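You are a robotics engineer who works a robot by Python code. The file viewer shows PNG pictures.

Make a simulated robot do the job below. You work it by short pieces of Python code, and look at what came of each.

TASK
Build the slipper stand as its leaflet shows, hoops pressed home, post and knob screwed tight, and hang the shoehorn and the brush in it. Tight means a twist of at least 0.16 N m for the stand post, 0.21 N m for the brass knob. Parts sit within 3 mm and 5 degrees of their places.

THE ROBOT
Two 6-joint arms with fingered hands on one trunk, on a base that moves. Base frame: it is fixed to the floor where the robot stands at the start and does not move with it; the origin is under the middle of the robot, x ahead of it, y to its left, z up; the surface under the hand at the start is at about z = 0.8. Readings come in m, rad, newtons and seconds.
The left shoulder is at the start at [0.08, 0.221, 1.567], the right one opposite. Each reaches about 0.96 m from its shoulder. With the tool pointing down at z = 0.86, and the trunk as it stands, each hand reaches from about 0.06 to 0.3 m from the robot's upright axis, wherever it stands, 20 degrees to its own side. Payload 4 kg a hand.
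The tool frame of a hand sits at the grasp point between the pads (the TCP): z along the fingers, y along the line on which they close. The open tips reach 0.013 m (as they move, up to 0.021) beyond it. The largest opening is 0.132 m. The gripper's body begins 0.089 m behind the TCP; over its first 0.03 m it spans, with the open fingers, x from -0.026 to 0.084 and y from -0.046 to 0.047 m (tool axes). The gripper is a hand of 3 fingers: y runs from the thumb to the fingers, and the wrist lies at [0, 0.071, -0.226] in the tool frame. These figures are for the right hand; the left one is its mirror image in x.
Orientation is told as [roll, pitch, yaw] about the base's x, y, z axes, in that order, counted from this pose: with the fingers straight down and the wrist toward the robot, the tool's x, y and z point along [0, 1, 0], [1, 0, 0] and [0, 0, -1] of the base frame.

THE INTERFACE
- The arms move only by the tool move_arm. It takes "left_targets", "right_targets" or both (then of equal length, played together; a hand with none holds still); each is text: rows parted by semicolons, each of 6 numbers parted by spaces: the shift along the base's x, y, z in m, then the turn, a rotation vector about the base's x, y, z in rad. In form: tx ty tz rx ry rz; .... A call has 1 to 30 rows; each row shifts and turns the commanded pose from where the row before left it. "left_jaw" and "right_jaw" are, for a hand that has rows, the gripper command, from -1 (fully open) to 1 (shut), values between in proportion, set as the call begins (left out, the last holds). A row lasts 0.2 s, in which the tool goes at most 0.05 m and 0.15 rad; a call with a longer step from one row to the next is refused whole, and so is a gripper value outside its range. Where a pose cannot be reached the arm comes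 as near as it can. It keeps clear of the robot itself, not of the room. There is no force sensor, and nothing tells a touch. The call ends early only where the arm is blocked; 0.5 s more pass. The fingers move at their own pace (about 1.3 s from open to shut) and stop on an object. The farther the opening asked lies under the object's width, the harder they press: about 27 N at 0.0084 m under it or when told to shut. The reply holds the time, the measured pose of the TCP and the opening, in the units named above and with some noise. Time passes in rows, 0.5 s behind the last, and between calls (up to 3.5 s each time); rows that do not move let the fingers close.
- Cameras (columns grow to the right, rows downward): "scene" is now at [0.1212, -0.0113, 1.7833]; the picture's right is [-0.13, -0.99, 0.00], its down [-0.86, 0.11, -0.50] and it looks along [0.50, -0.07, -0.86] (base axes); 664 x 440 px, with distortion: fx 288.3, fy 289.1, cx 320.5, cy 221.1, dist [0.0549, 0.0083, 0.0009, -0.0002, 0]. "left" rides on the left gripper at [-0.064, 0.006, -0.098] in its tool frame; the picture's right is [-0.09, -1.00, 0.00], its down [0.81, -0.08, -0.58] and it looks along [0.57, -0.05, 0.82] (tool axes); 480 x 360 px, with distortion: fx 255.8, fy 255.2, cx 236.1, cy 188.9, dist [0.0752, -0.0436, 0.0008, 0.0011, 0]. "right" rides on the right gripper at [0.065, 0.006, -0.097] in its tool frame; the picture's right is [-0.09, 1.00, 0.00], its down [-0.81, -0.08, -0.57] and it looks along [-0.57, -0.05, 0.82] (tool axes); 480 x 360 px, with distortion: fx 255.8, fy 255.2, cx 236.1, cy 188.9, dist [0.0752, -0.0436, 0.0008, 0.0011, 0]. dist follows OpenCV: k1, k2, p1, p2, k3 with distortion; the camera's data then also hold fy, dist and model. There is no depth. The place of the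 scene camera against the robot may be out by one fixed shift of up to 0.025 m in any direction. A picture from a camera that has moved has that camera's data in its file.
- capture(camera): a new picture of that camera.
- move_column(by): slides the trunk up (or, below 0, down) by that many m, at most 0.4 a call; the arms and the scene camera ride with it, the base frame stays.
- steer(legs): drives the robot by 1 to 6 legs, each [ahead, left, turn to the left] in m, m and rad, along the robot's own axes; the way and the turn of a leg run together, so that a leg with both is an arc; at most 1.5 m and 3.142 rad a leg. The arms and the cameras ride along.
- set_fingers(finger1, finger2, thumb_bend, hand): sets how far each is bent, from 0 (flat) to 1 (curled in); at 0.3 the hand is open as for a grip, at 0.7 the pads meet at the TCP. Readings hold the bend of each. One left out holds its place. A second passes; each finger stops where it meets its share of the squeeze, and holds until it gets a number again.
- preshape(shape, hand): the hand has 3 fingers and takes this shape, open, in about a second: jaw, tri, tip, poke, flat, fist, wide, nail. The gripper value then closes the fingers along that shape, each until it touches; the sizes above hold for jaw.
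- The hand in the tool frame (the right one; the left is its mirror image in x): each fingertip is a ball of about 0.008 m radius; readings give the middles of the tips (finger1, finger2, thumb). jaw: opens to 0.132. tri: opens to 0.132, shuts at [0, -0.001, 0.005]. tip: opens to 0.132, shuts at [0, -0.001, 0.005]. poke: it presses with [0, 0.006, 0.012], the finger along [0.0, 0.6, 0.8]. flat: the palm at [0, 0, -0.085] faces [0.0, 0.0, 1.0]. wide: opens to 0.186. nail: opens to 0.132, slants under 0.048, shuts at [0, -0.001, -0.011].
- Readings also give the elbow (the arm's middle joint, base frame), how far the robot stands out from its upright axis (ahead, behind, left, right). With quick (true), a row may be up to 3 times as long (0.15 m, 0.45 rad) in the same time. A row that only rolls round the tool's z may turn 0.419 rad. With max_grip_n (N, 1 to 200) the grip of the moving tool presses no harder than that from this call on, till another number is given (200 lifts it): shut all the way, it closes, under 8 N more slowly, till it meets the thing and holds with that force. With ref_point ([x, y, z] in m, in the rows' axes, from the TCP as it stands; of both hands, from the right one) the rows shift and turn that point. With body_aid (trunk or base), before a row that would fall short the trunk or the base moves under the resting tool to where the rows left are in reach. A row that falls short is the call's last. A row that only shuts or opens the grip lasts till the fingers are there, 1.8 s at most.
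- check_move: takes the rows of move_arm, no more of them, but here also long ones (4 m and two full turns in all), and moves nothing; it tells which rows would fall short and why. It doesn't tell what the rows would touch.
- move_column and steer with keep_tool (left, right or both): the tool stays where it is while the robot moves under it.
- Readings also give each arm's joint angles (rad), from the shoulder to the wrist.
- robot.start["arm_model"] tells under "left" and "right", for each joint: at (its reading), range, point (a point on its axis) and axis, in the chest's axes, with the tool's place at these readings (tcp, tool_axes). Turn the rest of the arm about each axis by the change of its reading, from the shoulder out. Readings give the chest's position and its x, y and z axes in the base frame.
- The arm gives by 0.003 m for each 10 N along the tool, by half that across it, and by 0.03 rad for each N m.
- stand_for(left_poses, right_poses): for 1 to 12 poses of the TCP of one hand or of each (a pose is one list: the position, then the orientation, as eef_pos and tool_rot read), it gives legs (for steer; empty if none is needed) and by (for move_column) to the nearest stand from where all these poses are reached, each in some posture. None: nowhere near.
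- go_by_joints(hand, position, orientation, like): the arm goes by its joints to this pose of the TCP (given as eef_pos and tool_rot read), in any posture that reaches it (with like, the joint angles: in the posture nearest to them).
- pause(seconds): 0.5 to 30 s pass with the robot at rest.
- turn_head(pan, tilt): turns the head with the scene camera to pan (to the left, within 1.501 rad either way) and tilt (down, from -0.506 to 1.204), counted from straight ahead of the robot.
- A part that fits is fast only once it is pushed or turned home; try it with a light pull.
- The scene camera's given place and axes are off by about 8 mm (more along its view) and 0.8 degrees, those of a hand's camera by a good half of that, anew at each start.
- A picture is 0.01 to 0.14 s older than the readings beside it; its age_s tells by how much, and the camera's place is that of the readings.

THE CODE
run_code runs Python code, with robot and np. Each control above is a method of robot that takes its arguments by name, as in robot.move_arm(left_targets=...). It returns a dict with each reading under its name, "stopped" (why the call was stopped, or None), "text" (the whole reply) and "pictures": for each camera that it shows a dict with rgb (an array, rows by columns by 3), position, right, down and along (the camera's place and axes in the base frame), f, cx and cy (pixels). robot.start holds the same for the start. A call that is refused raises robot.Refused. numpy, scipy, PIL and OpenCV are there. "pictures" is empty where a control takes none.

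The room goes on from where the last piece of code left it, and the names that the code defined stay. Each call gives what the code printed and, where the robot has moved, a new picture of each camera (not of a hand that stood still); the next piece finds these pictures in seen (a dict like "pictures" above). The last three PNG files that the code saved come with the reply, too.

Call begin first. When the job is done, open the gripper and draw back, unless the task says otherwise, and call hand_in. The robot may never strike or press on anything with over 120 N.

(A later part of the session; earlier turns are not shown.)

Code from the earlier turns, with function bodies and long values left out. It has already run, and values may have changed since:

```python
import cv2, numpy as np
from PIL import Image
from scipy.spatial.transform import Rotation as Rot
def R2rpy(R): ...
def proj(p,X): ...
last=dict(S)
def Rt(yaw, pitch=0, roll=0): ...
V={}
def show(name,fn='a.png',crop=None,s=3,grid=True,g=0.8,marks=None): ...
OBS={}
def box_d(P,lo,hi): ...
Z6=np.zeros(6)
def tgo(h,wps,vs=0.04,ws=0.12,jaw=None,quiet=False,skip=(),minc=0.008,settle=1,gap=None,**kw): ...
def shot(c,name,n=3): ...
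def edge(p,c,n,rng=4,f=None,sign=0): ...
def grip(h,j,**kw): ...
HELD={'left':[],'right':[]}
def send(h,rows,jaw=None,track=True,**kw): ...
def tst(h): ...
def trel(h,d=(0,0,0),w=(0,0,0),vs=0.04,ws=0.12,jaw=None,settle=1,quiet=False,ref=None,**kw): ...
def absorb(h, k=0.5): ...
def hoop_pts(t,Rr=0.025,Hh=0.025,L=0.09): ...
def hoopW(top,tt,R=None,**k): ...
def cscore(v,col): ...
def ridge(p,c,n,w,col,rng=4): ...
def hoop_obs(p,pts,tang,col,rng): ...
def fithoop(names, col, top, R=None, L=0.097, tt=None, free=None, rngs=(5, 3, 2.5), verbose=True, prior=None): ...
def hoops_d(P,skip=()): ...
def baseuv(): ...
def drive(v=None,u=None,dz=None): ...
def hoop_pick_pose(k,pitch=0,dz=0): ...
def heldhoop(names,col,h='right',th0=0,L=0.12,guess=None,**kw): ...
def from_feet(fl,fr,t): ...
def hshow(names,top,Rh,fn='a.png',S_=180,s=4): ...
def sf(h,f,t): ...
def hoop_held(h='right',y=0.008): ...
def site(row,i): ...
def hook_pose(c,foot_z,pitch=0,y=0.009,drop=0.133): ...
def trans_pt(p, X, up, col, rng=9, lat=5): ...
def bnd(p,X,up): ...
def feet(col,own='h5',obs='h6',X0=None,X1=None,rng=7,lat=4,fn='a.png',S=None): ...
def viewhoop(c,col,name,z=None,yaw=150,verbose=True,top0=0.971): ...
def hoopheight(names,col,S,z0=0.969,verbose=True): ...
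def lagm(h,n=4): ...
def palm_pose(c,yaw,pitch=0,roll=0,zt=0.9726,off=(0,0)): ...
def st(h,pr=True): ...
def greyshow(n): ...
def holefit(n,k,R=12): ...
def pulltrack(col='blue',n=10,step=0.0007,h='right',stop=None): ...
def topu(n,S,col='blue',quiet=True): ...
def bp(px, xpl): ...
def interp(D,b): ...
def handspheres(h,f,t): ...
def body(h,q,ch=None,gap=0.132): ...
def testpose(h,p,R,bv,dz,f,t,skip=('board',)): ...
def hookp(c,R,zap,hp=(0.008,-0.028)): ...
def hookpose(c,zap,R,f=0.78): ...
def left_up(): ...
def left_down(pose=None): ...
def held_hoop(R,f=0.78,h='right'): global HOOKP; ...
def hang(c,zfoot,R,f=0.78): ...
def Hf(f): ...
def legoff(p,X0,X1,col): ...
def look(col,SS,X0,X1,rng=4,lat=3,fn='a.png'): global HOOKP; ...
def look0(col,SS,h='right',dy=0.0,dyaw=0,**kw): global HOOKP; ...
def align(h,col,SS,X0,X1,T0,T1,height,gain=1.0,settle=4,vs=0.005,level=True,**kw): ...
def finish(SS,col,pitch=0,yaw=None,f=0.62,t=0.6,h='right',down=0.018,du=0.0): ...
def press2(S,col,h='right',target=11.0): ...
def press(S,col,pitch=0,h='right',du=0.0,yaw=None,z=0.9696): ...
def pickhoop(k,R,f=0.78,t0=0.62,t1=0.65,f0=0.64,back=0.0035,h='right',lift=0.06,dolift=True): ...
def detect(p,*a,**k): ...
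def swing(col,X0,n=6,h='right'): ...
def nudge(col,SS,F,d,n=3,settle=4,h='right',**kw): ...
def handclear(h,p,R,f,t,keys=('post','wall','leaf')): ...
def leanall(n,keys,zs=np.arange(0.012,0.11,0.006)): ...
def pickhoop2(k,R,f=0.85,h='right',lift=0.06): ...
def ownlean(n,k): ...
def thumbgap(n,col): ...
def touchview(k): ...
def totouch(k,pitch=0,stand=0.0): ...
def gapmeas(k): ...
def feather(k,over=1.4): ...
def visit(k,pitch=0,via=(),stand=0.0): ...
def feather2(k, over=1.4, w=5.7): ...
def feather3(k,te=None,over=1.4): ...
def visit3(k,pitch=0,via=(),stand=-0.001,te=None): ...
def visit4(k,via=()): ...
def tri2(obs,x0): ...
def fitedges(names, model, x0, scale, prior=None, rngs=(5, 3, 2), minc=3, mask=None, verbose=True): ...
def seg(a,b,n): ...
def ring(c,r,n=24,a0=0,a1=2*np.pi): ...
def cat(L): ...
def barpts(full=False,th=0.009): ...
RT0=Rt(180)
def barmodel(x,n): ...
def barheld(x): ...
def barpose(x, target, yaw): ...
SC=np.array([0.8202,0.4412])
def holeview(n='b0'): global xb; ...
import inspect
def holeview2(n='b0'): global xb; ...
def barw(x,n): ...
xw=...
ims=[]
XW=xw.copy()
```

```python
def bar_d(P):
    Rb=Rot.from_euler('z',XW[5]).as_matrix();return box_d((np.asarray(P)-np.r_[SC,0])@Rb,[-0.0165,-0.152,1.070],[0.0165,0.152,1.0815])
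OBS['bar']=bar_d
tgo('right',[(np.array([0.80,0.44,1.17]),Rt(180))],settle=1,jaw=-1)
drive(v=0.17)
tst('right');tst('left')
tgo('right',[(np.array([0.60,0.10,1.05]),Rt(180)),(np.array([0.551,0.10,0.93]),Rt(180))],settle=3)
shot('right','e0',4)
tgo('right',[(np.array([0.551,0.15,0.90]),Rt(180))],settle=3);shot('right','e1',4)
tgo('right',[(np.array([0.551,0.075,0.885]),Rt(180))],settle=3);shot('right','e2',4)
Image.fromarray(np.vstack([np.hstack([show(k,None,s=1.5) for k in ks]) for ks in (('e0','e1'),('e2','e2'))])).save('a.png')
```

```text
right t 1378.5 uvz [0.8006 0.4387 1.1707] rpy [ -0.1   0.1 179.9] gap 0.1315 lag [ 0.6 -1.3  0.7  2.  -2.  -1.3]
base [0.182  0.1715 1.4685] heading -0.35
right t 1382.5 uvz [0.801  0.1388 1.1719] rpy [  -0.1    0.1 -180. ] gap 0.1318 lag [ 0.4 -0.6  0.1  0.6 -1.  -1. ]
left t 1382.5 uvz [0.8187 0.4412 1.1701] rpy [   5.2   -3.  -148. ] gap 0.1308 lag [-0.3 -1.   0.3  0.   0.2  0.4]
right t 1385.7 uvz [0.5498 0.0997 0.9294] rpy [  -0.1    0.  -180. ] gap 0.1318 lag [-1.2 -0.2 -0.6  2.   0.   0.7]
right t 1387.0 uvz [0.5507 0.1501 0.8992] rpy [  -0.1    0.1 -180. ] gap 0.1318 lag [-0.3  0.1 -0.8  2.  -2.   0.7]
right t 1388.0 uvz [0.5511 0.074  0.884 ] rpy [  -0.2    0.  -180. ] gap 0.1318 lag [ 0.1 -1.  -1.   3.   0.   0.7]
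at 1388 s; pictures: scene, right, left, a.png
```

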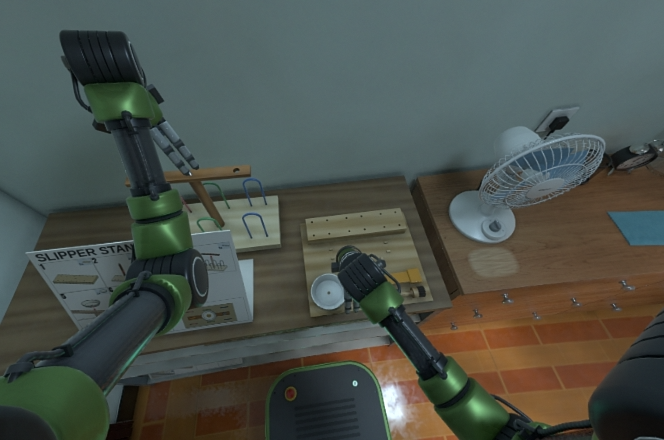

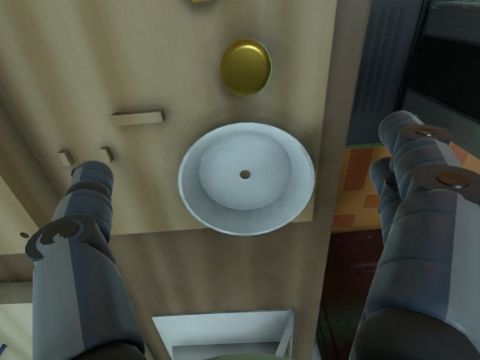

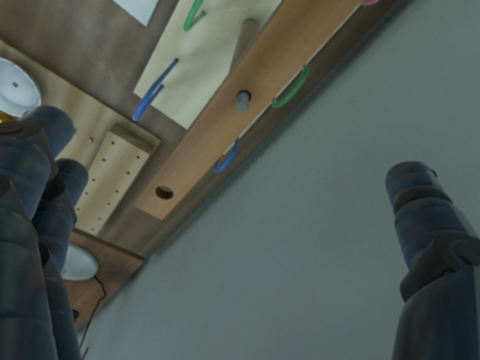

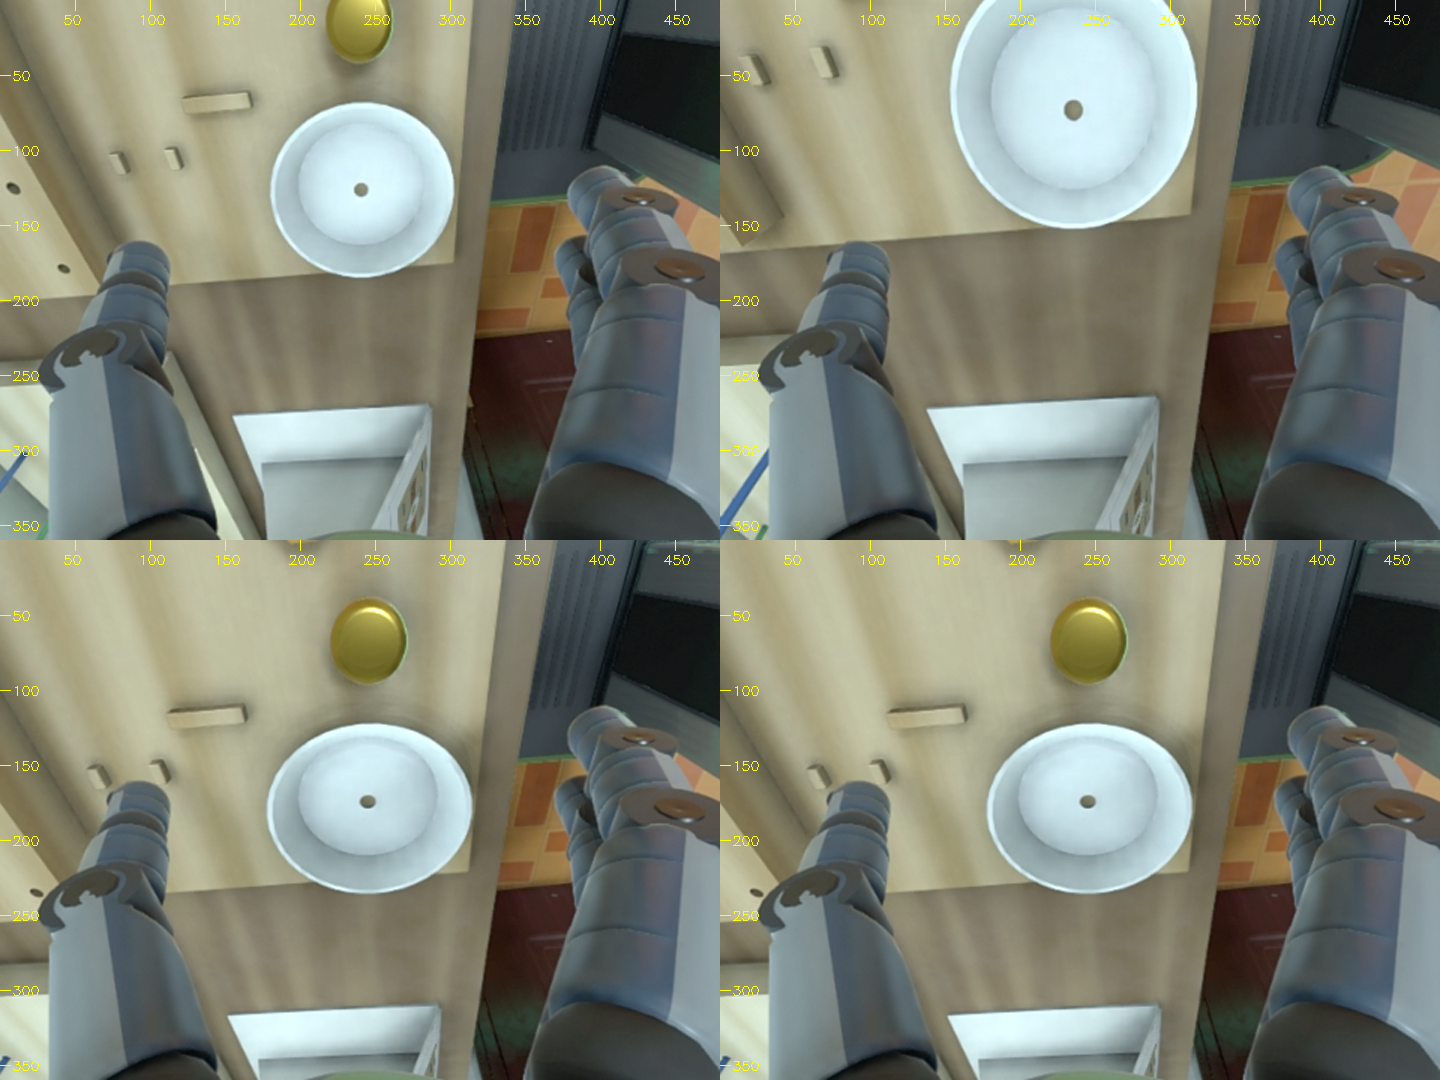

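```python
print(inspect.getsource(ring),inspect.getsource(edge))
def dishw(x,n): return cat([ring([x[0],x[1],x[2]],x[3],16),ring([x[0],x[1],x[2]],x[4],32),ring([x[0],x[1],x[5]],x[6],48)])
xd,O=fitedges(['e0','e1','e2'],dishw,[0.551,0.1219,0.8116,0.0043,0.038,0.829,0.054],[1e-3]*7,rngs=(7,4,2),minc=2);print(xd)
Image.fromarray(np.hstack([show(k,None,(140,0,330,240),3.5,marks=proj(V[k],dishw(xd,k)[0])) for k in ('e0','e1','e2')])).save('a.png')
```

```text
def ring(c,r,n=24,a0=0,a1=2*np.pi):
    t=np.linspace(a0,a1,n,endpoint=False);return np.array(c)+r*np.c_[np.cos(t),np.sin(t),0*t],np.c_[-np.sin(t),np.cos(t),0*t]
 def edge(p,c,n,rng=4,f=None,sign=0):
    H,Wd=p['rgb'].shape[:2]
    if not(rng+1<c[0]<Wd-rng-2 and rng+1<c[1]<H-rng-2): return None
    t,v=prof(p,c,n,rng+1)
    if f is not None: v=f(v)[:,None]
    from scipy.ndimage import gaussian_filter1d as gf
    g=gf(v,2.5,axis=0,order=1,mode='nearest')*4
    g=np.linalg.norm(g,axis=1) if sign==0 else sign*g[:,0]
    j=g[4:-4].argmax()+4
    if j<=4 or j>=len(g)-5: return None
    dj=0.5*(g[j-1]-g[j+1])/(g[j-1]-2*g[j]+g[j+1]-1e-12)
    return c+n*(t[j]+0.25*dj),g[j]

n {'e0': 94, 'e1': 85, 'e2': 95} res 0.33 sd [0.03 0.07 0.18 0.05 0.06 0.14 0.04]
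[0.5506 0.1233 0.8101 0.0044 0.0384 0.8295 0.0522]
at 1388 s; pictures: a.png
```

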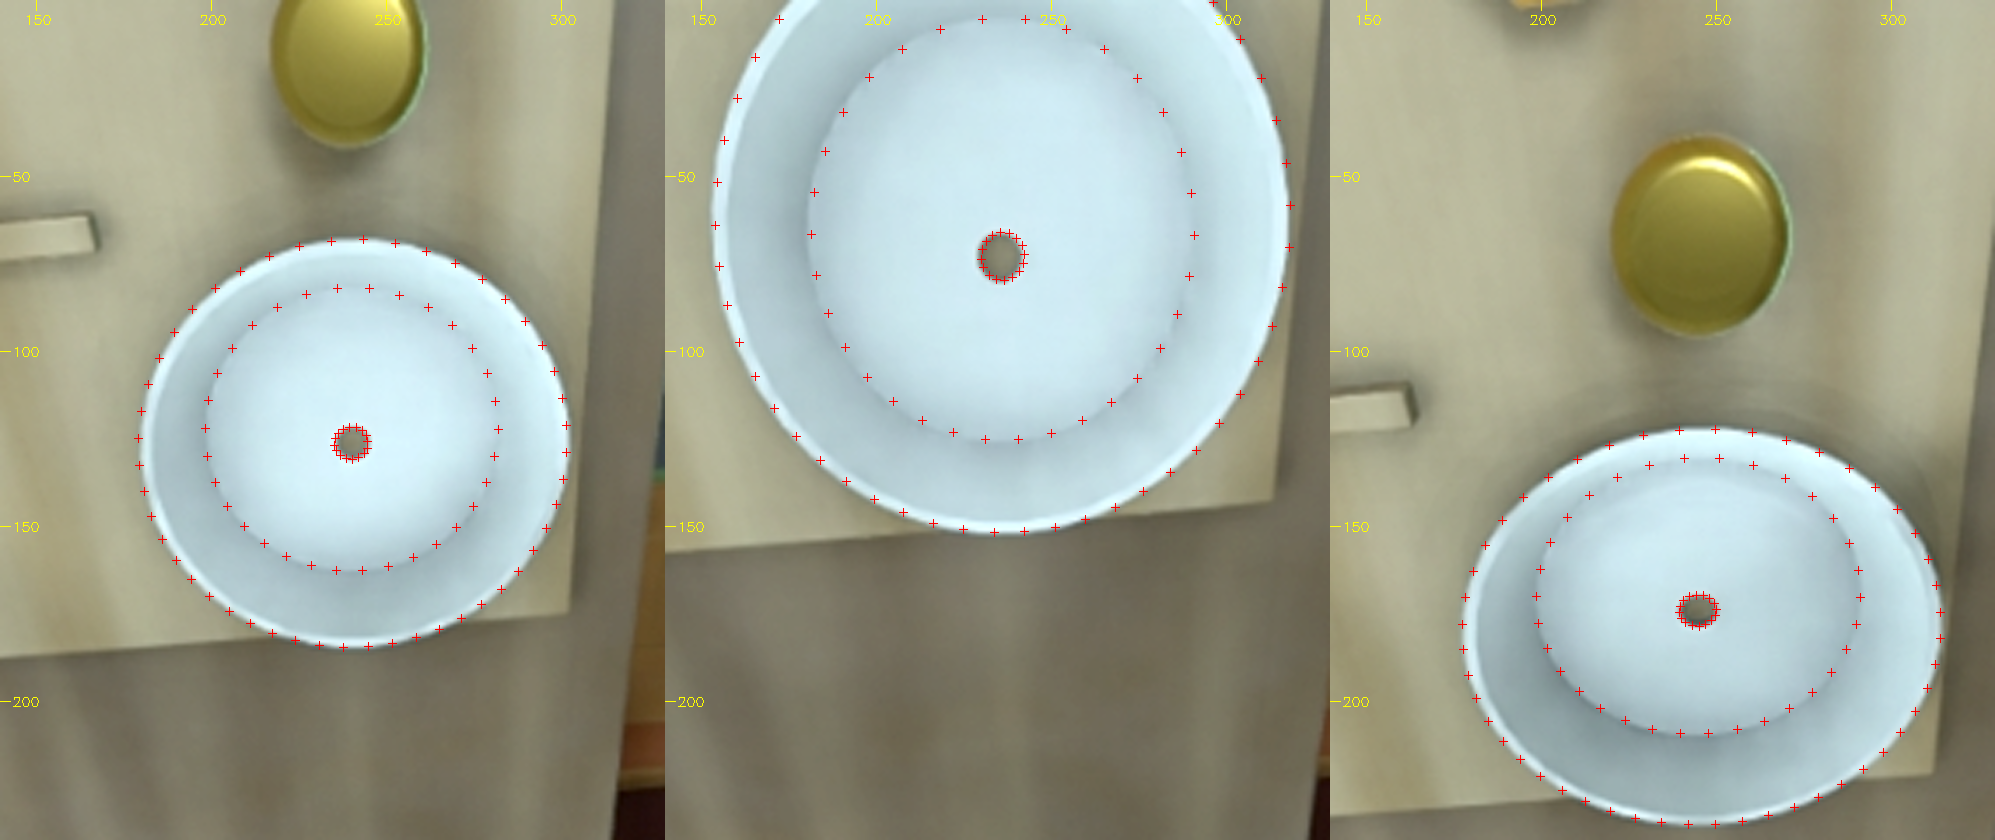

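```python
print(last['right_bend'],last['right_fingertips'])
for f in (0.3,0.38,0.42,0.5,0.6): print(f,[(np.round(x[1:],3).tolist(),r) for x,r,n in handspheres('right',f,f) if 'thumb' in n or n.startswith('t')][:14])
def knobw(x,n): return ring([x[0],x[1],x[2]],x[3],32)
xk,O=fitedges(['e0','e2','g2','cb0'],knobw,[0.550,0.040,0.825,0.016],[1e-3]*4,rngs=(8,4,2),minc=2);print(xk)
Image.fromarray(np.hstack([show(k,None,(int(c[0])-40,max(0,int(c[1])-40),int(c[0])+40,max(0,int(c[1])-40)+80),6,marks=proj(V[k],knobw(xk,k)[0])) for k in ('e0','e2','g2','cb0') for c in [proj(V[k],xk[None,:3])[0]]])).save('a.png')
```

```text
[0.3, 0.3, 0.27] [[0.0119, 0.0741, 0.0051], [-0.0122, 0.0739, 0.0043], [0.0001, -0.0749, 0.0035]]
0.3 [([-0.075, 0.004], np.float64(0.0085)), ([-0.073, -0.003], np.float64(0.008666666666666666)), ([-0.072, -0.009], np.float64(0.008833333333333334)), ([-0.07, -0.016], np.float64(0.009)), ([-0.07, -0.016], np.float64(0.01)), ([-0.067, -0.025], np.float64(0.0105)), ([-0.064, -0.034], np.float64(0.011)), ([-0.062, -0.043], np.float64(0.0115)), ([-0.059, -0.052], np.float64(0.012)), ([-0.059, -0.052], np.float64(0.012)), ([-0.054, -0.06], np.float64(0.0122)), ([-0.048, -0.068], np.float64(0.0124)), ([-0.043, -0.076], np.float64(0.0126)), ([-0.037, -0.084], np.float64(0.012799999999999999))]
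0.38 [([-0.062, 0.004], np.float64(0.0085)), ([-0.061, -0.002], np.float64(0.008666666666666666)), ([-0.061, -0.009], np.float64(0.008833333333333334)), ([-0.061, -0.015], np.float64(0.009)), ([-0.061, -0.015], np.float64(0.01)), ([-0.06, -0.024], np.float64(0.0105)), ([-0.059, -0.033], np.float64(0.011)), ([-0.058, -0.042], np.float64(0.0115)), ([-0.057, -0.051], np.float64(0.012)), ([-0.057, -0.051], np.float64(0.012)), ([-0.052, -0.059], np.float64(0.0122)), ([-0.047, -0.067], np.float64(0.0124)), ([-0.042, -0.075], np.float64(0.0126)), ([-0.037, -0.084], np.float64(0.012799999999999999))]
0.42 [([-0.055, 0.004], np.float64(0.0085)), ([-0.055, -0.002], np.float64(0.008666666666666666)), ([-0.056, -0.009], np.float64(0.008833333333333334)), ([-0.056, -0.015], np.float64(0.009)), ([-0.056, -0.015], np.float64(0.01)), ([-0.056, -0.024], np.float64(0.0105)), ([-0.056, -0.033], np.float64(0.011)), ([-0.056, -0.041], np.float64(0.0115)), ([-0.055, -0.05], np.float64(0.012)), ([-0.055, -0.05], np.float64(0.012)), ([-0.051, -0.058], np.float64(0.0122)), ([-0.046, -0.067], np.float64(0.0124)), ([-0.041, -0.075], np.float64(0.0126)), ([-0.037, -0.084], np.float64(0.012799999999999999))]
0.5 [([-0.041, 0.004], np.float64(0.0085)), ([-0.043, -0.002], np.float64(0.008666666666666666)), ([-0.045, -0.008], np.float64(0.008833333333333334)), ([-0.047, -0.014], np.float64(0.009)), ([-0.047, -0.014], np.float64(0.01)), ([-0.048, -0.023], np.float64(0.0105)), ([-0.05, -0.032], np.float64(0.011)), ([-0.051, -0.04], np.float64(0.0115)), ([-0.053, -0.049], np.float64(0.012)), ([-0.053, -0.049], np.float64(0.012)), ([-0.049, -0.057], np.float64(0.0122)), ([-0.045, -0.066], np.float64(0.0124)), ([-0.04, -0.075], np.float64(0.0126)), ([-0.036, -0.083], np.float64(0.012799999999999999))]
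0.6 [([-0.025, 0.004], np.float64(0.0085)), ([-0.028, -0.002], np.float64(0.008666666666666666)), ([-0.031, -0.008], np.float64(0.008833333333333334)), ([-0.035, -0.014], np.float64(0.009)), ([-0.035, -0.014], np.float64(0.01)), ([-0.039, -0.022], np.float64(0.0105)), ([-0.043, -0.03], np.float64(0.011)), ([-0.046, -0.039], np.float64(0.0115)), ([-0.05, -0.047], np.float64(0.012)), ([-0.05, -0.047], np.float64(0.012)), ([-0.047, -0.056], np.float64(0.0122)), ([-0.043, -0.065], np.float64(0.0124)), ([-0.039, -0.074], np.float64(0.0126)), ([-0.036, -0.083], np.float64(0.012799999999999999))]
n {'e0': 19, 'e2': 31, 'g2': 14, 'cb0': 31} res 0.44 sd [0.04 0.06 0.28 0.03]
[0.5445 0.0402 0.8259 0.0149]
at 1388 s; pictures: a.png
```

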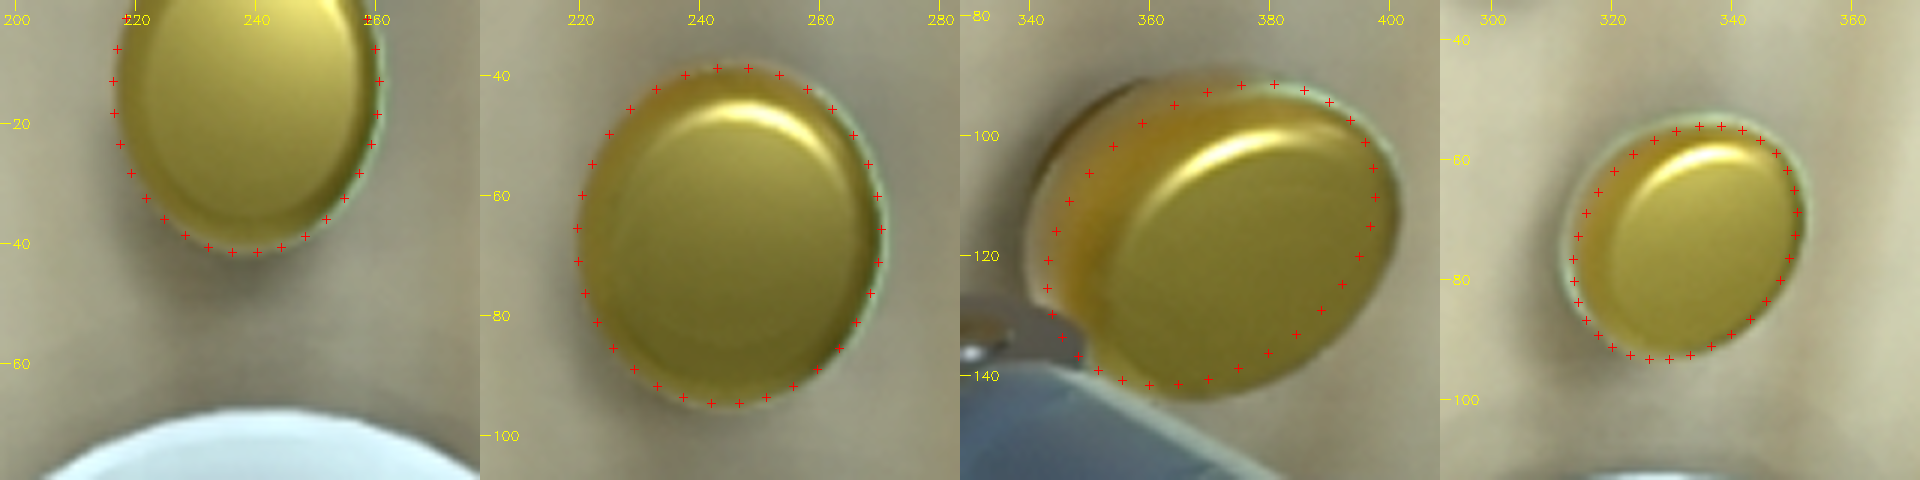

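```python
DC=xd[:2].copy()
tgo('right',[(np.r_[DC,0.88],Rt(180))],settle=3);print(absorb('right',0.7))
tgo('right',[(np.r_[DC,0.85],Rt(180))],settle=3,skip=('table',));shot('right','e3',4)
x1,O=fitedges(['e3'],lambda x,n:dishw(np.r_[x,xd[2:]],n),xd[:2],[1e-3]*2,rngs=(5,3,2),minc=2);print(x1,V['e3']['tool'][0])
DC=x1
tgo('right',[(np.r_[DC,0.8265],Rt(180))],vs=0.012,settle=3,skip=('table',));shot('right','e4',4)
show('e4','a.png',s=2)
```

```text
right t 1389.1 uvz [0.5496 0.1233 0.8803] rpy [  0.    0.1 179.9] gap 0.1318 lag [-1.   0.   0.3 -0.  -2.  -1.3]
[-1.3238 -0.2443 -0.4855  0.1517 -0.4801  0.4576]
right t 1390.0 uvz [0.5512 0.123  0.8488] rpy [ -0.1  -0.  179.9] gap 0.1318 lag [ 0.7 -0.4 -1.2  2.   0.  -1.3]
n {'e3': 96} res 0.33 sd [0.03 0.03]
[0.5503 0.1236] [0.5509 0.1229 0.8487]
right t 1391.1 uvz [0.5513 0.1242 0.8259] rpy [  -0.1    0.1 -180. ] gap 0.1318 lag [ 1.   0.6 -0.6  2.  -2.   0.7]
at 1391 s; pictures: scene, right, a.png
```

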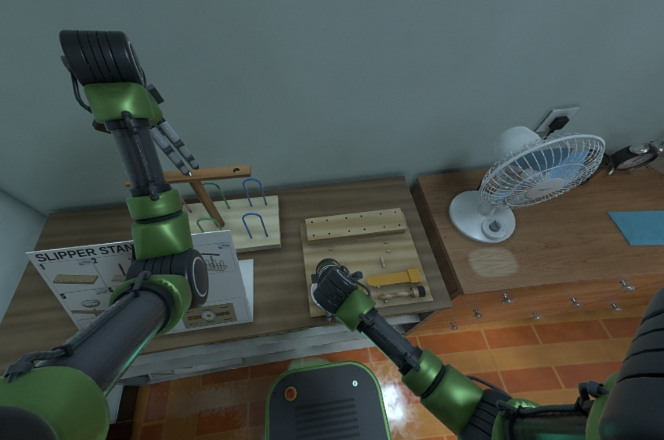

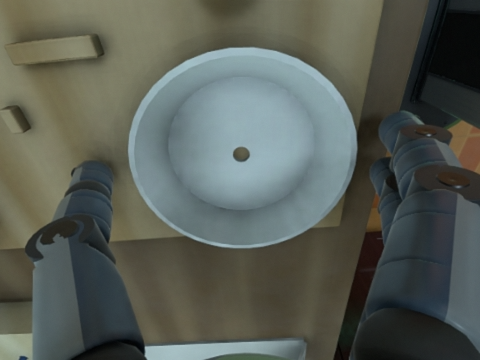

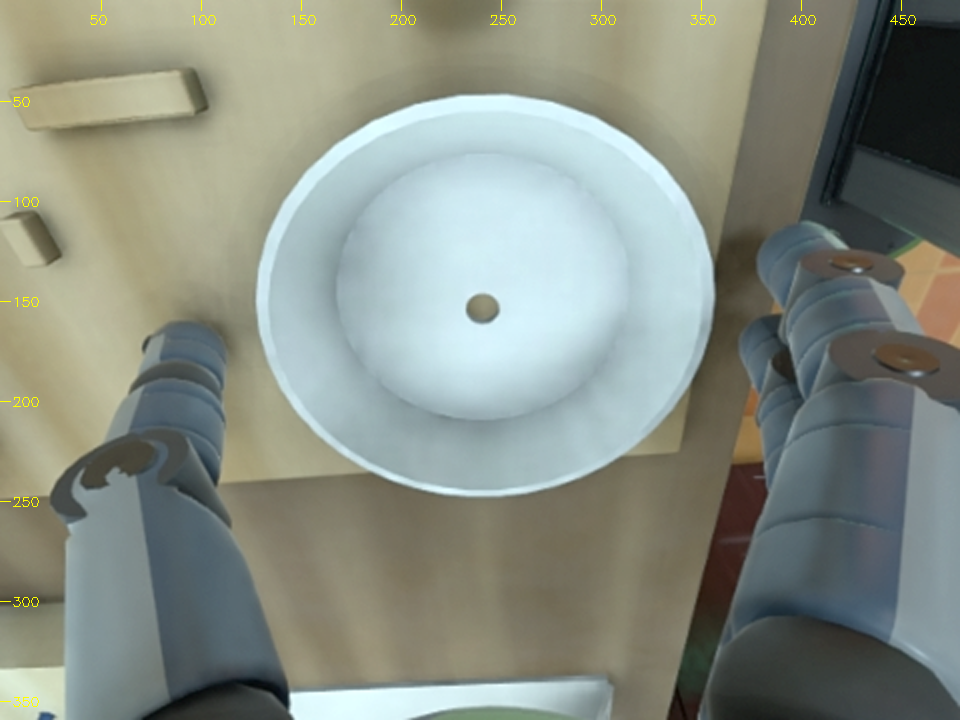

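```python
trel('right',(-0.0006,-0.0004,-0.001),settle=2)
grip('right',1,max_grip_n=15)
DP=cat([ring([0,0,0],0.0044,16),ring([0,0,0],0.0384,32),ring([0,0,0.0194],0.0522,48)])
def dishh(x,n):
    t,R=V[n]['tool'];Rb=R@RT0.T@Rot.from_rotvec([x[3],x[4],0]).as_matrix();return t+R@RT0.T@x[:3]+DP[0]@Rb.T,DP[1]@Rb.T
def dishview(n='e5',rngs=(5,3,2)):
    global xdh
    shot('right',n,4);xdh,O=fitedges([n],dishh,xdh,[1e-3]*3+[1e-2]*2,prior=[0.003]*3+[0.05]*2,rngs=rngs,minc=2,verbose=False)
    t,R=V[n]['tool'];H=t+R@RT0.T@xdh[:3];nz=R@RT0.T@Rot.from_rotvec([xdh[3],xdh[4],0]).apply([0,0,1])
    print('dish hole',H,'normal mrad',(nz[:2]*1000).round(1),'in hand',(xdh*1000).round(1),'lag',lagm('right',1));return H
xdh=np.array([0,0,-0.015,0,0.]);dishview()
trel('right',(0,0,0.02),vs=0.008,settle=2);dishview('e6')
show('e6','a.png',s=2,marks=proj(V['e6'],dishh(xdh,'e6')[0]));print(RT0)
```

```text
right t 1391.8 uvz [0.5499 0.124  0.8235] rpy [  -0.1    0.1 -180. ] gap 0.1318 lag [ 0.2  0.8 -2.   2.  -2.   0.7]
right t 1394.6 uvz [0.5499 0.124  0.8233] rpy [  -0.1    0.1 -180. ] gap 0.0824 lag [ 0.2  0.8 -2.2  2.  -2.   0.7]
  tips [[0.0116, 0.0487, 0.0052], [-0.0121, 0.0494, 0.0057], [-0.0001, -0.0508, 0.004]]
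dish hole [0.5479 0.1245 0.8118] normal mrad [ 22.8 -38. ] in hand [ -1.8   0.8 -12.   36.2  22.7] lag [ 0.   0.5 -1.6  1.8  0.1  1. ]
right t 1395.8 uvz [0.5509 0.1238 0.8452] rpy [  -0.1    0.1 -180. ] gap 0.0824 lag [ 1.2  0.6 -0.3  2.  -2.   0.7]
dish hole [0.5479 0.1229 0.8361] normal mrad [60.8 -2.5] in hand [-3.1 -0.4 -8.4  1.5 61. ] lag [ 1.3  0.  -1.1  1.1 -0.2  1.1]
[[-0. -1.  0.]
 [-1.  0.  0.]
 [ 0.  0. -1.]]
at 1396 s; pictures: scene, right, a.png
```

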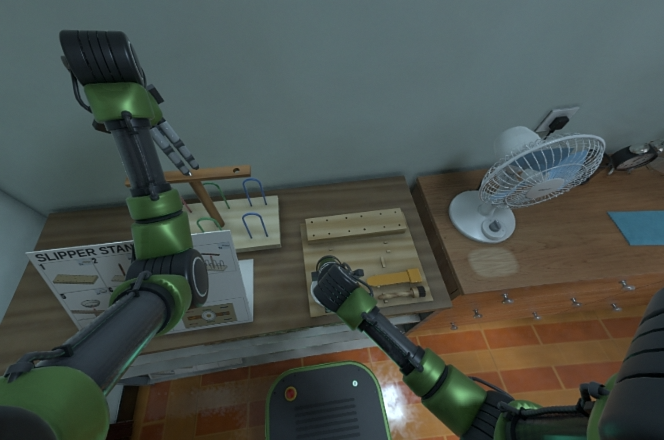

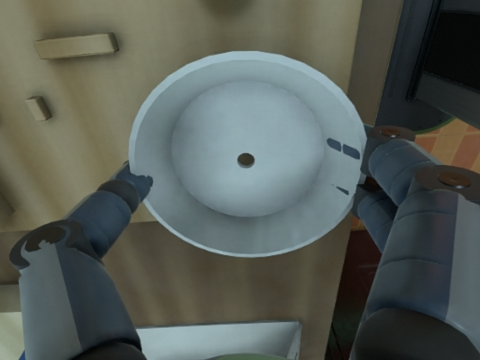

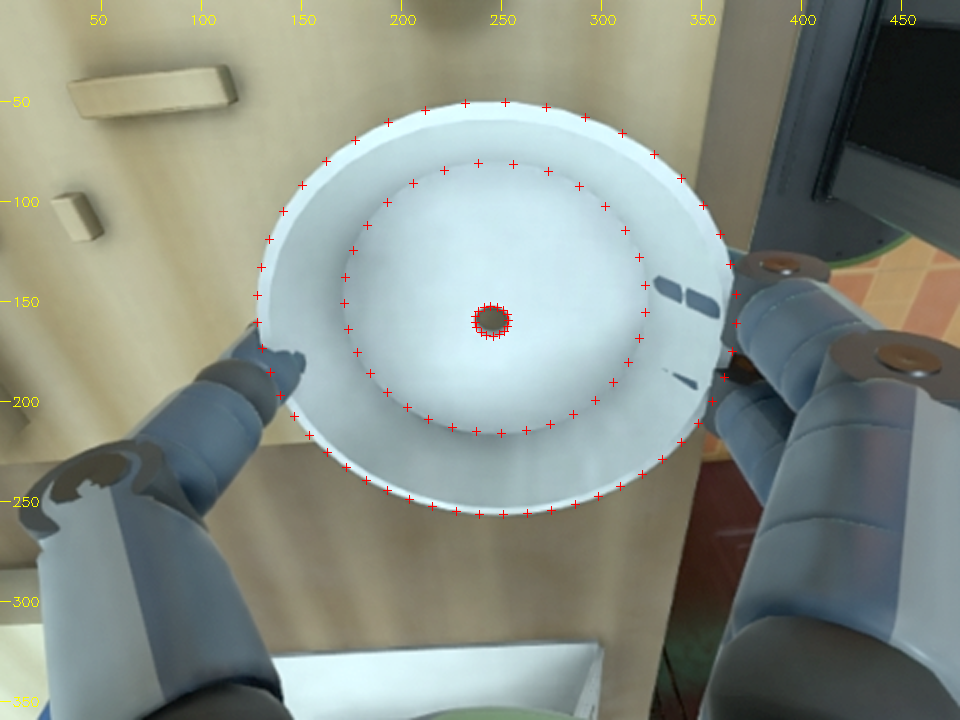

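```python
for i in range(3):
    send('right',[Z6]*5);dishview('e6');print(last['right_finger_gap'],last['right_bend'],last['right_fingertips'])
show('e6','a.png',s=2)
shot('left','l0',4);show('l0','b.png',(0,40,100,160),7)
```

```text
dish hole [0.5478 0.1229 0.8361] normal mrad [62.  -1.1] in hand [-3.1 -0.4 -8.3  0.1 62.3] lag [ 1.2  0.1 -1.1  1.1 -0.2  1.1]
0.0824 [0.45, 0.45, 0.45] [[0.0116, 0.0487, 0.0052], [-0.0121, 0.0494, 0.0057], [-0.0001, -0.0508, 0.004]]
dish hole [0.5478 0.1229 0.8361] normal mrad [61.3 -1.5] in hand [-3.1 -0.4 -8.3  0.5 61.5] lag [ 1.2  0.1 -1.1  1.1 -0.2  1.1]
0.0824 [0.45, 0.45, 0.45] [[0.0116, 0.0487, 0.0052], [-0.0121, 0.0494, 0.0057], [-0.0001, -0.0508, 0.004]]
dish hole [0.5478 0.1229 0.8361] normal mrad [62.1 -1. ] in hand [-3.1 -0.4 -8.3 -0.  62.4] lag [ 1.2  0.1 -1.1  1.1 -0.2  1.1]
0.0824 [0.45, 0.45, 0.45] [[0.0116, 0.0487, 0.0052], [-0.0121, 0.0494, 0.0057], [-0.0001, -0.0508, 0.004]]
at 1399 s; pictures: scene, a.png, b.png
```

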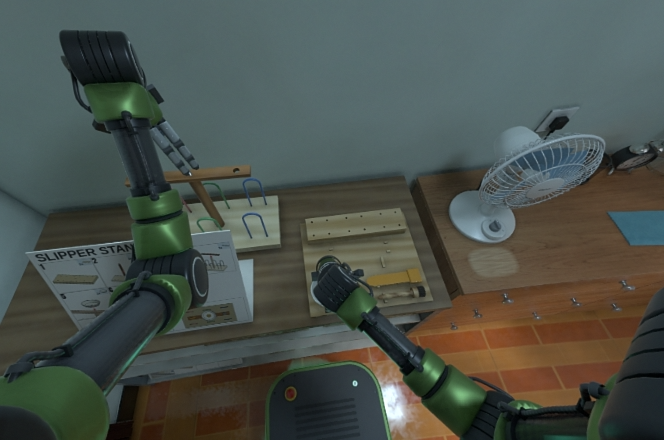

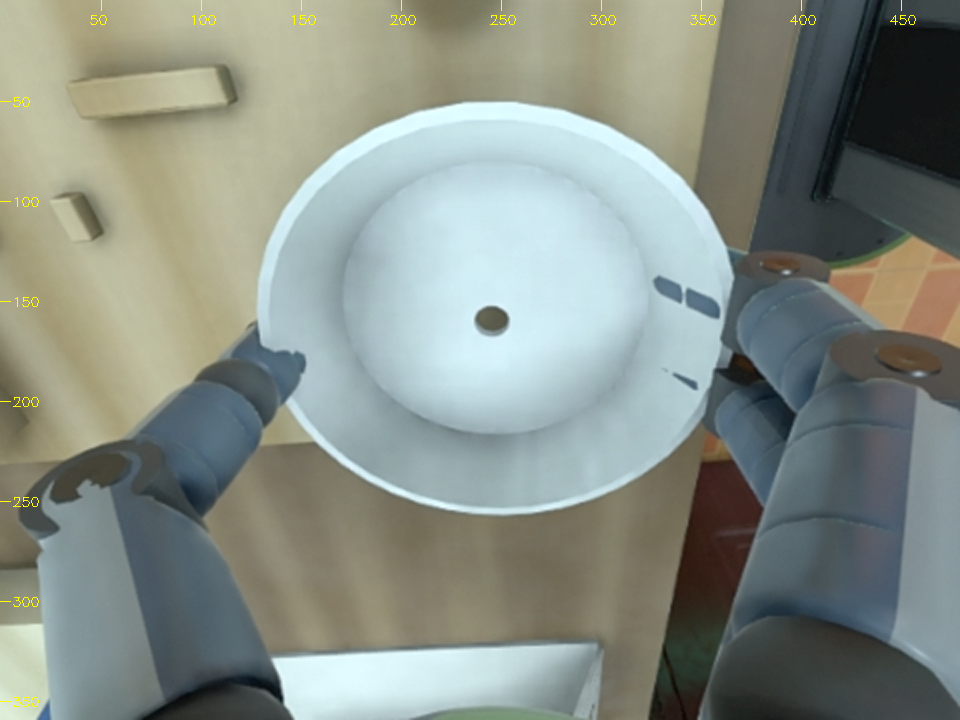

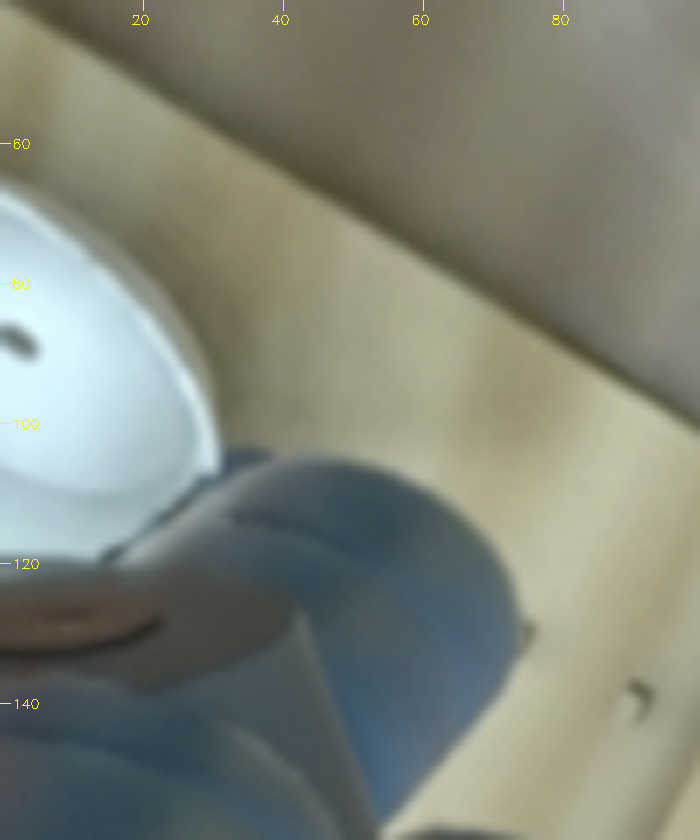

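```python
HELD['right']=[(RT0.T@(xdh[:3]+p),0.004) for p in np.vstack([ring([0,0,0.017],0.050,16)[0],ring([0,0,0.001],0.038,12)[0],ring([0,0,0.001],0.018,6)[0]])]
def dishpose(target,yaw=180):
    R=Rot.from_euler('z',np.radians(yaw-180)).as_matrix()@Rot.from_rotvec([xdh[3],xdh[4],0]).as_matrix().T@RT0;return np.array(target)-R@RT0.T@xdh[:3],R
tgo('right',[dishpose([0.551,0.1235,0.90])],vs=0.02,skip=('table',),settle=0)
tgo('right',[dishpose([0.58,0.1235,1.05]),dishpose([0.66,0.1235,1.14]),dishpose([0.80,0.1235,1.15])],vs=0.03,settle=2);dishview('e6')
drive(v=0.47);dishview('e7');show('e7','a.png',s=2)
```

```text
right t 1400.4 uvz [0.5548 0.1242 0.9082] rpy [  -0.1    3.3 -180. ] gap 0.0824 lag [ 1.3  0.3 -0.3  2.   4.4  0.8]
right t 1404.3 uvz [0.8034 0.1247 1.1562] rpy [   0.     3.3 -180. ] gap 0.0823 lag [ 0.8  0.8 -2.3 -0.   4.4  0.7]
dish hole [0.8013 0.1257 1.1478] normal mrad [ 2.2 -3.4] in hand [-3.1 -0.2 -8.3  2.9 60.4] lag [ 1.3  2.  -2.2  0.4  4.1  1.1]
base [0.1835 0.47   1.4679] heading -0.37
dish hole [0.8025 0.4239 1.1486] normal mrad [3.3 2.2] in hand [-3.  -0.3 -8.1 -1.5 61.5] lag [ 0.  0.  0.  0. -0. -0.]
at 1408 s; pictures: scene, right, left, a.png
```

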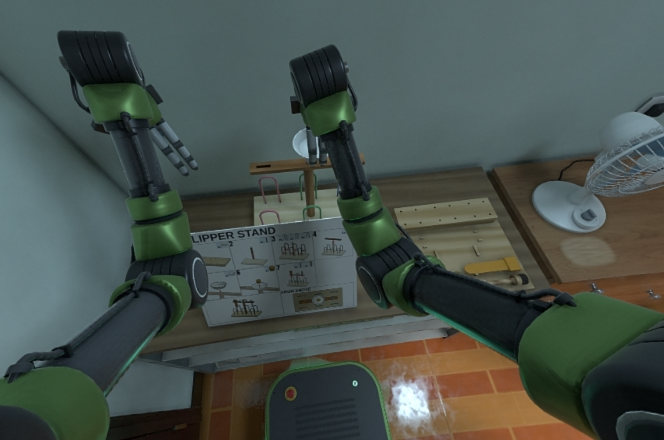

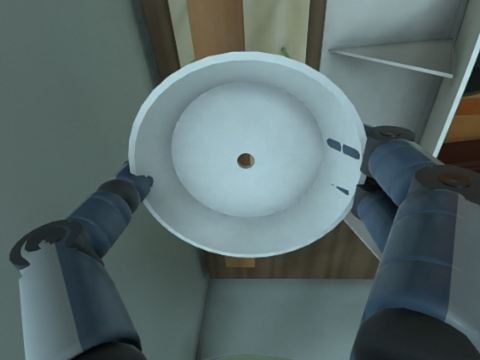

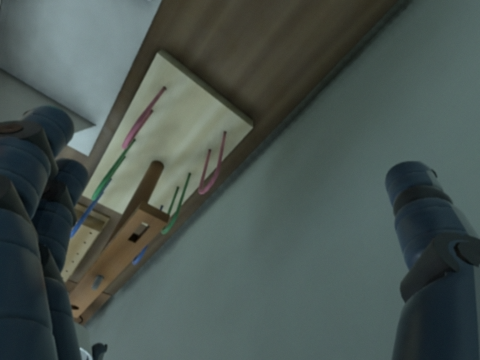

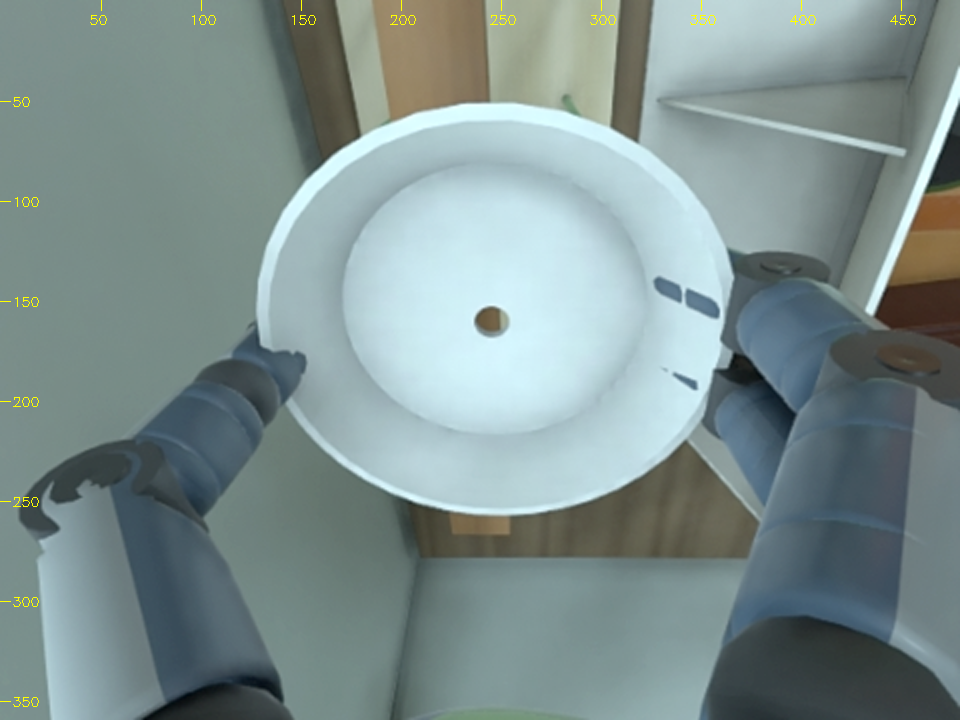

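```python
tgo('right',[dishpose([SC[0],SC[1]-0.005,1.13])],vs=0.02,settle=3);print(absorb('right',0.7))
tgo('right',[dishpose([SC[0],SC[1]-0.005,1.109])],vs=0.01,settle=3,skip=('post',))
def dv(n='e7',zt=1.099):
    H=dishview(n);ax=np.r_[SC,zt];return show(n,None,(228,143,264,179),14,marks=proj(V[n],np.vstack([ax,ring(ax,0.0028,12)[0]])))
Image.fromarray(dv()).save('b.png')
```

```text
near {'post': (np.float64(0.028), 'held', 1)}
right t 1409.4 uvz [0.8217 0.4359 1.1371] rpy [   0.     3.3 -180. ] gap 0.0822 lag [-1.  -0.6 -1.2 -1.5  3.6  0.6]
[-1.0453 -0.599  -0.9236 -1.9828  2.2119  0.5085]
near {'bar': (np.float64(0.023), 'held', 2)}
right t 1410.7 uvz [0.8232 0.4371 1.1174] rpy [ -0.5   3.9 179.9] gap 0.0822 lag [ 0.5  0.5  0.1  6.5 -6.5 -0.8]
dish hole [0.8208 0.4369 1.109 ] normal mrad [-6.5 -5.4] in hand [-3.  -0.3 -8.1 -1.9 61.4] lag [ 0.5  0.6  0.1  5.8 -6.4  0.3]
at 1411 s; pictures: scene, right, b.png
```

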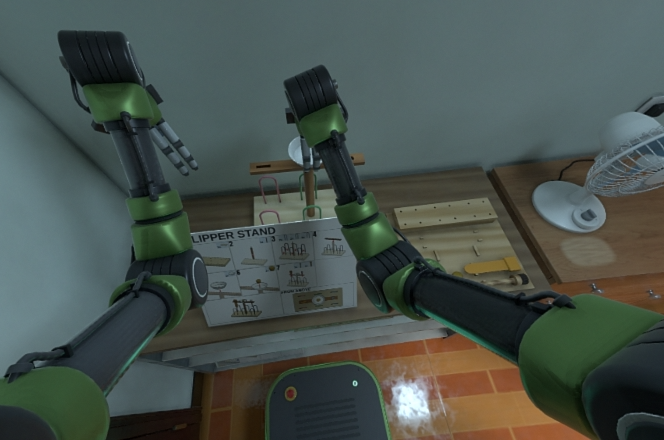

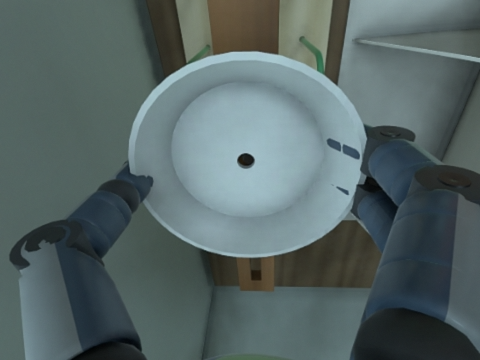

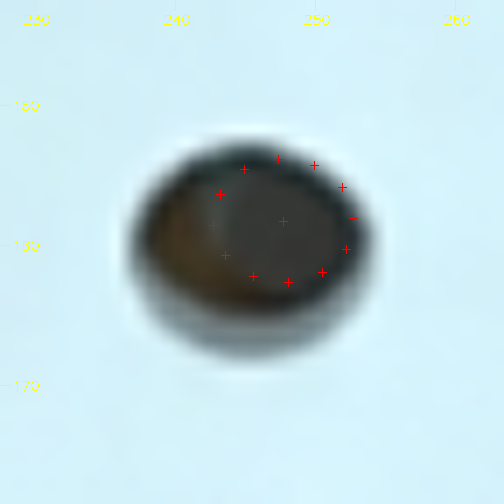

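```python
def dark(n,marks=None,lo=15,hi=75,crop=(230,147,261,174),s=18):
    a=np.asarray(V[n]['rgb']).astype(float);x0,y0,x1,y1=crop
    b=cv2.resize(np.clip((a[y0:y1,x0:x1]-lo)/(hi-lo)*255,0,255).astype(np.uint8),None,fx=s,fy=s,interpolation=cv2.INTER_CUBIC)
    if marks is not None:
        for m_ in marks: cv2.drawMarker(b,(int(round((m_[0]-x0+0.5)*s-0.5)),int(round((m_[1]-y0+0.5)*s-0.5))),(255,0,0),cv2.MARKER_CROSS,7,1)
    return b
def dv(n='e7',zt=1.099,lo=15,hi=75):
    H=dishview(n);shot('right',n,12);ax=np.r_[SC,zt];return dark(n,proj(V[n],np.vstack([ax,ring(ax,0.0028,12)[0]])),lo,hi)
ims=[dv()]
trel('right',(-0.001,0.001,-0.002),settle=3,quiet=True);ims.append(dv())
Image.fromarray(np.hstack(ims)).save('b.png')
```

```text
dish hole [0.8208 0.4369 1.109 ] normal mrad [-6.9 -5.8] in hand [-3.  -0.3 -8.1 -1.5 61. ] lag [ 0.5  0.6  0.1  5.8 -6.4  0.3]
dish hole [0.8195 0.4375 1.108 ] normal mrad [-5.4 -6.1] in hand [-3.  -0.4 -8.1 -1.9 61.7] lag [ 0.3  0.3  1.   6.5 -5.5  0.4]
at 1412 s; pictures: scene, b.png
```

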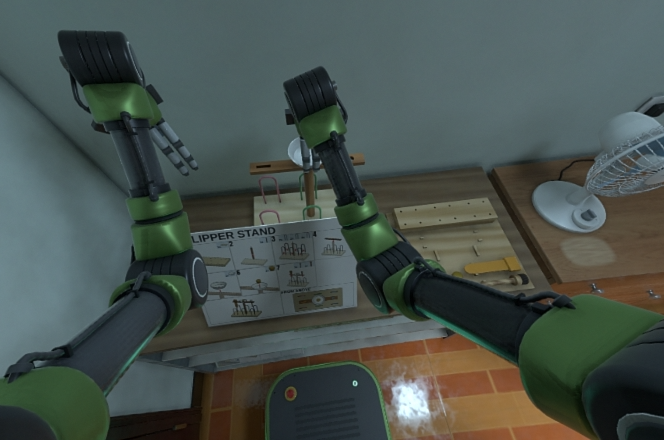

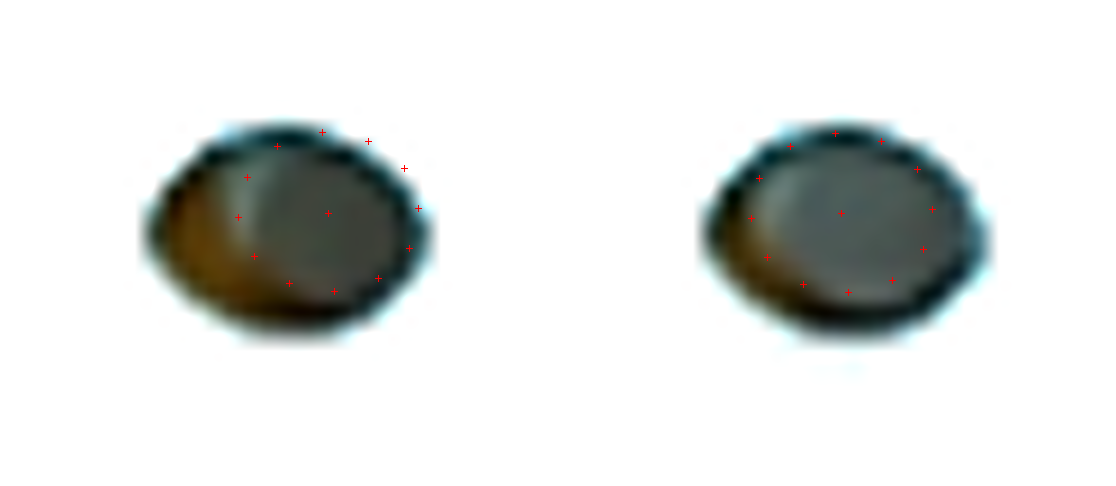

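```python
SC0=SC.copy();SC=np.array([0.8195,0.4415])
H=dishview('e7');ims=[]
trel('right',np.r_[SC-H[:2],-0.003],settle=3,quiet=True);ims.append(dv(lo=20,hi=110))
H=dishview('e7')
trel('right',np.r_[0.7*(SC-H[:2]),-0.003],settle=3,quiet=True);ims.append(dv(lo=20,hi=130))
Image.fromarray(np.hstack(ims)).save('b.png')
```

```text
dish hole [0.8195 0.4375 1.108 ] normal mrad [-5.6 -6.6] in hand [-3.  -0.3 -8.1 -1.4 61.4] lag [ 0.3  0.3  1.   6.5 -5.5  0.4]
dish hole [0.8201 0.4412 1.104 ] normal mrad [-5.7 -6.2] in hand [-3.  -0.3 -8.1 -1.6 61.9] lag [ 0.9 -0.1 -0.   6.3 -6.   0.1]
dish hole [0.8201 0.4412 1.104 ] normal mrad [-4.8 -6. ] in hand [-3.  -0.4 -8.1 -1.9 62.8] lag [ 0.9 -0.1 -0.   6.3 -6.   0.1]
dish hole [0.8203 0.4411 1.1016] normal mrad [-5.4 -6.4] in hand [-3.  -0.3 -8.1 -1.2 62.3] lag [ 1.5 -0.4  0.6  6.1 -6.2 -0.2]
at 1413 s; pictures: scene, right, b.png
```

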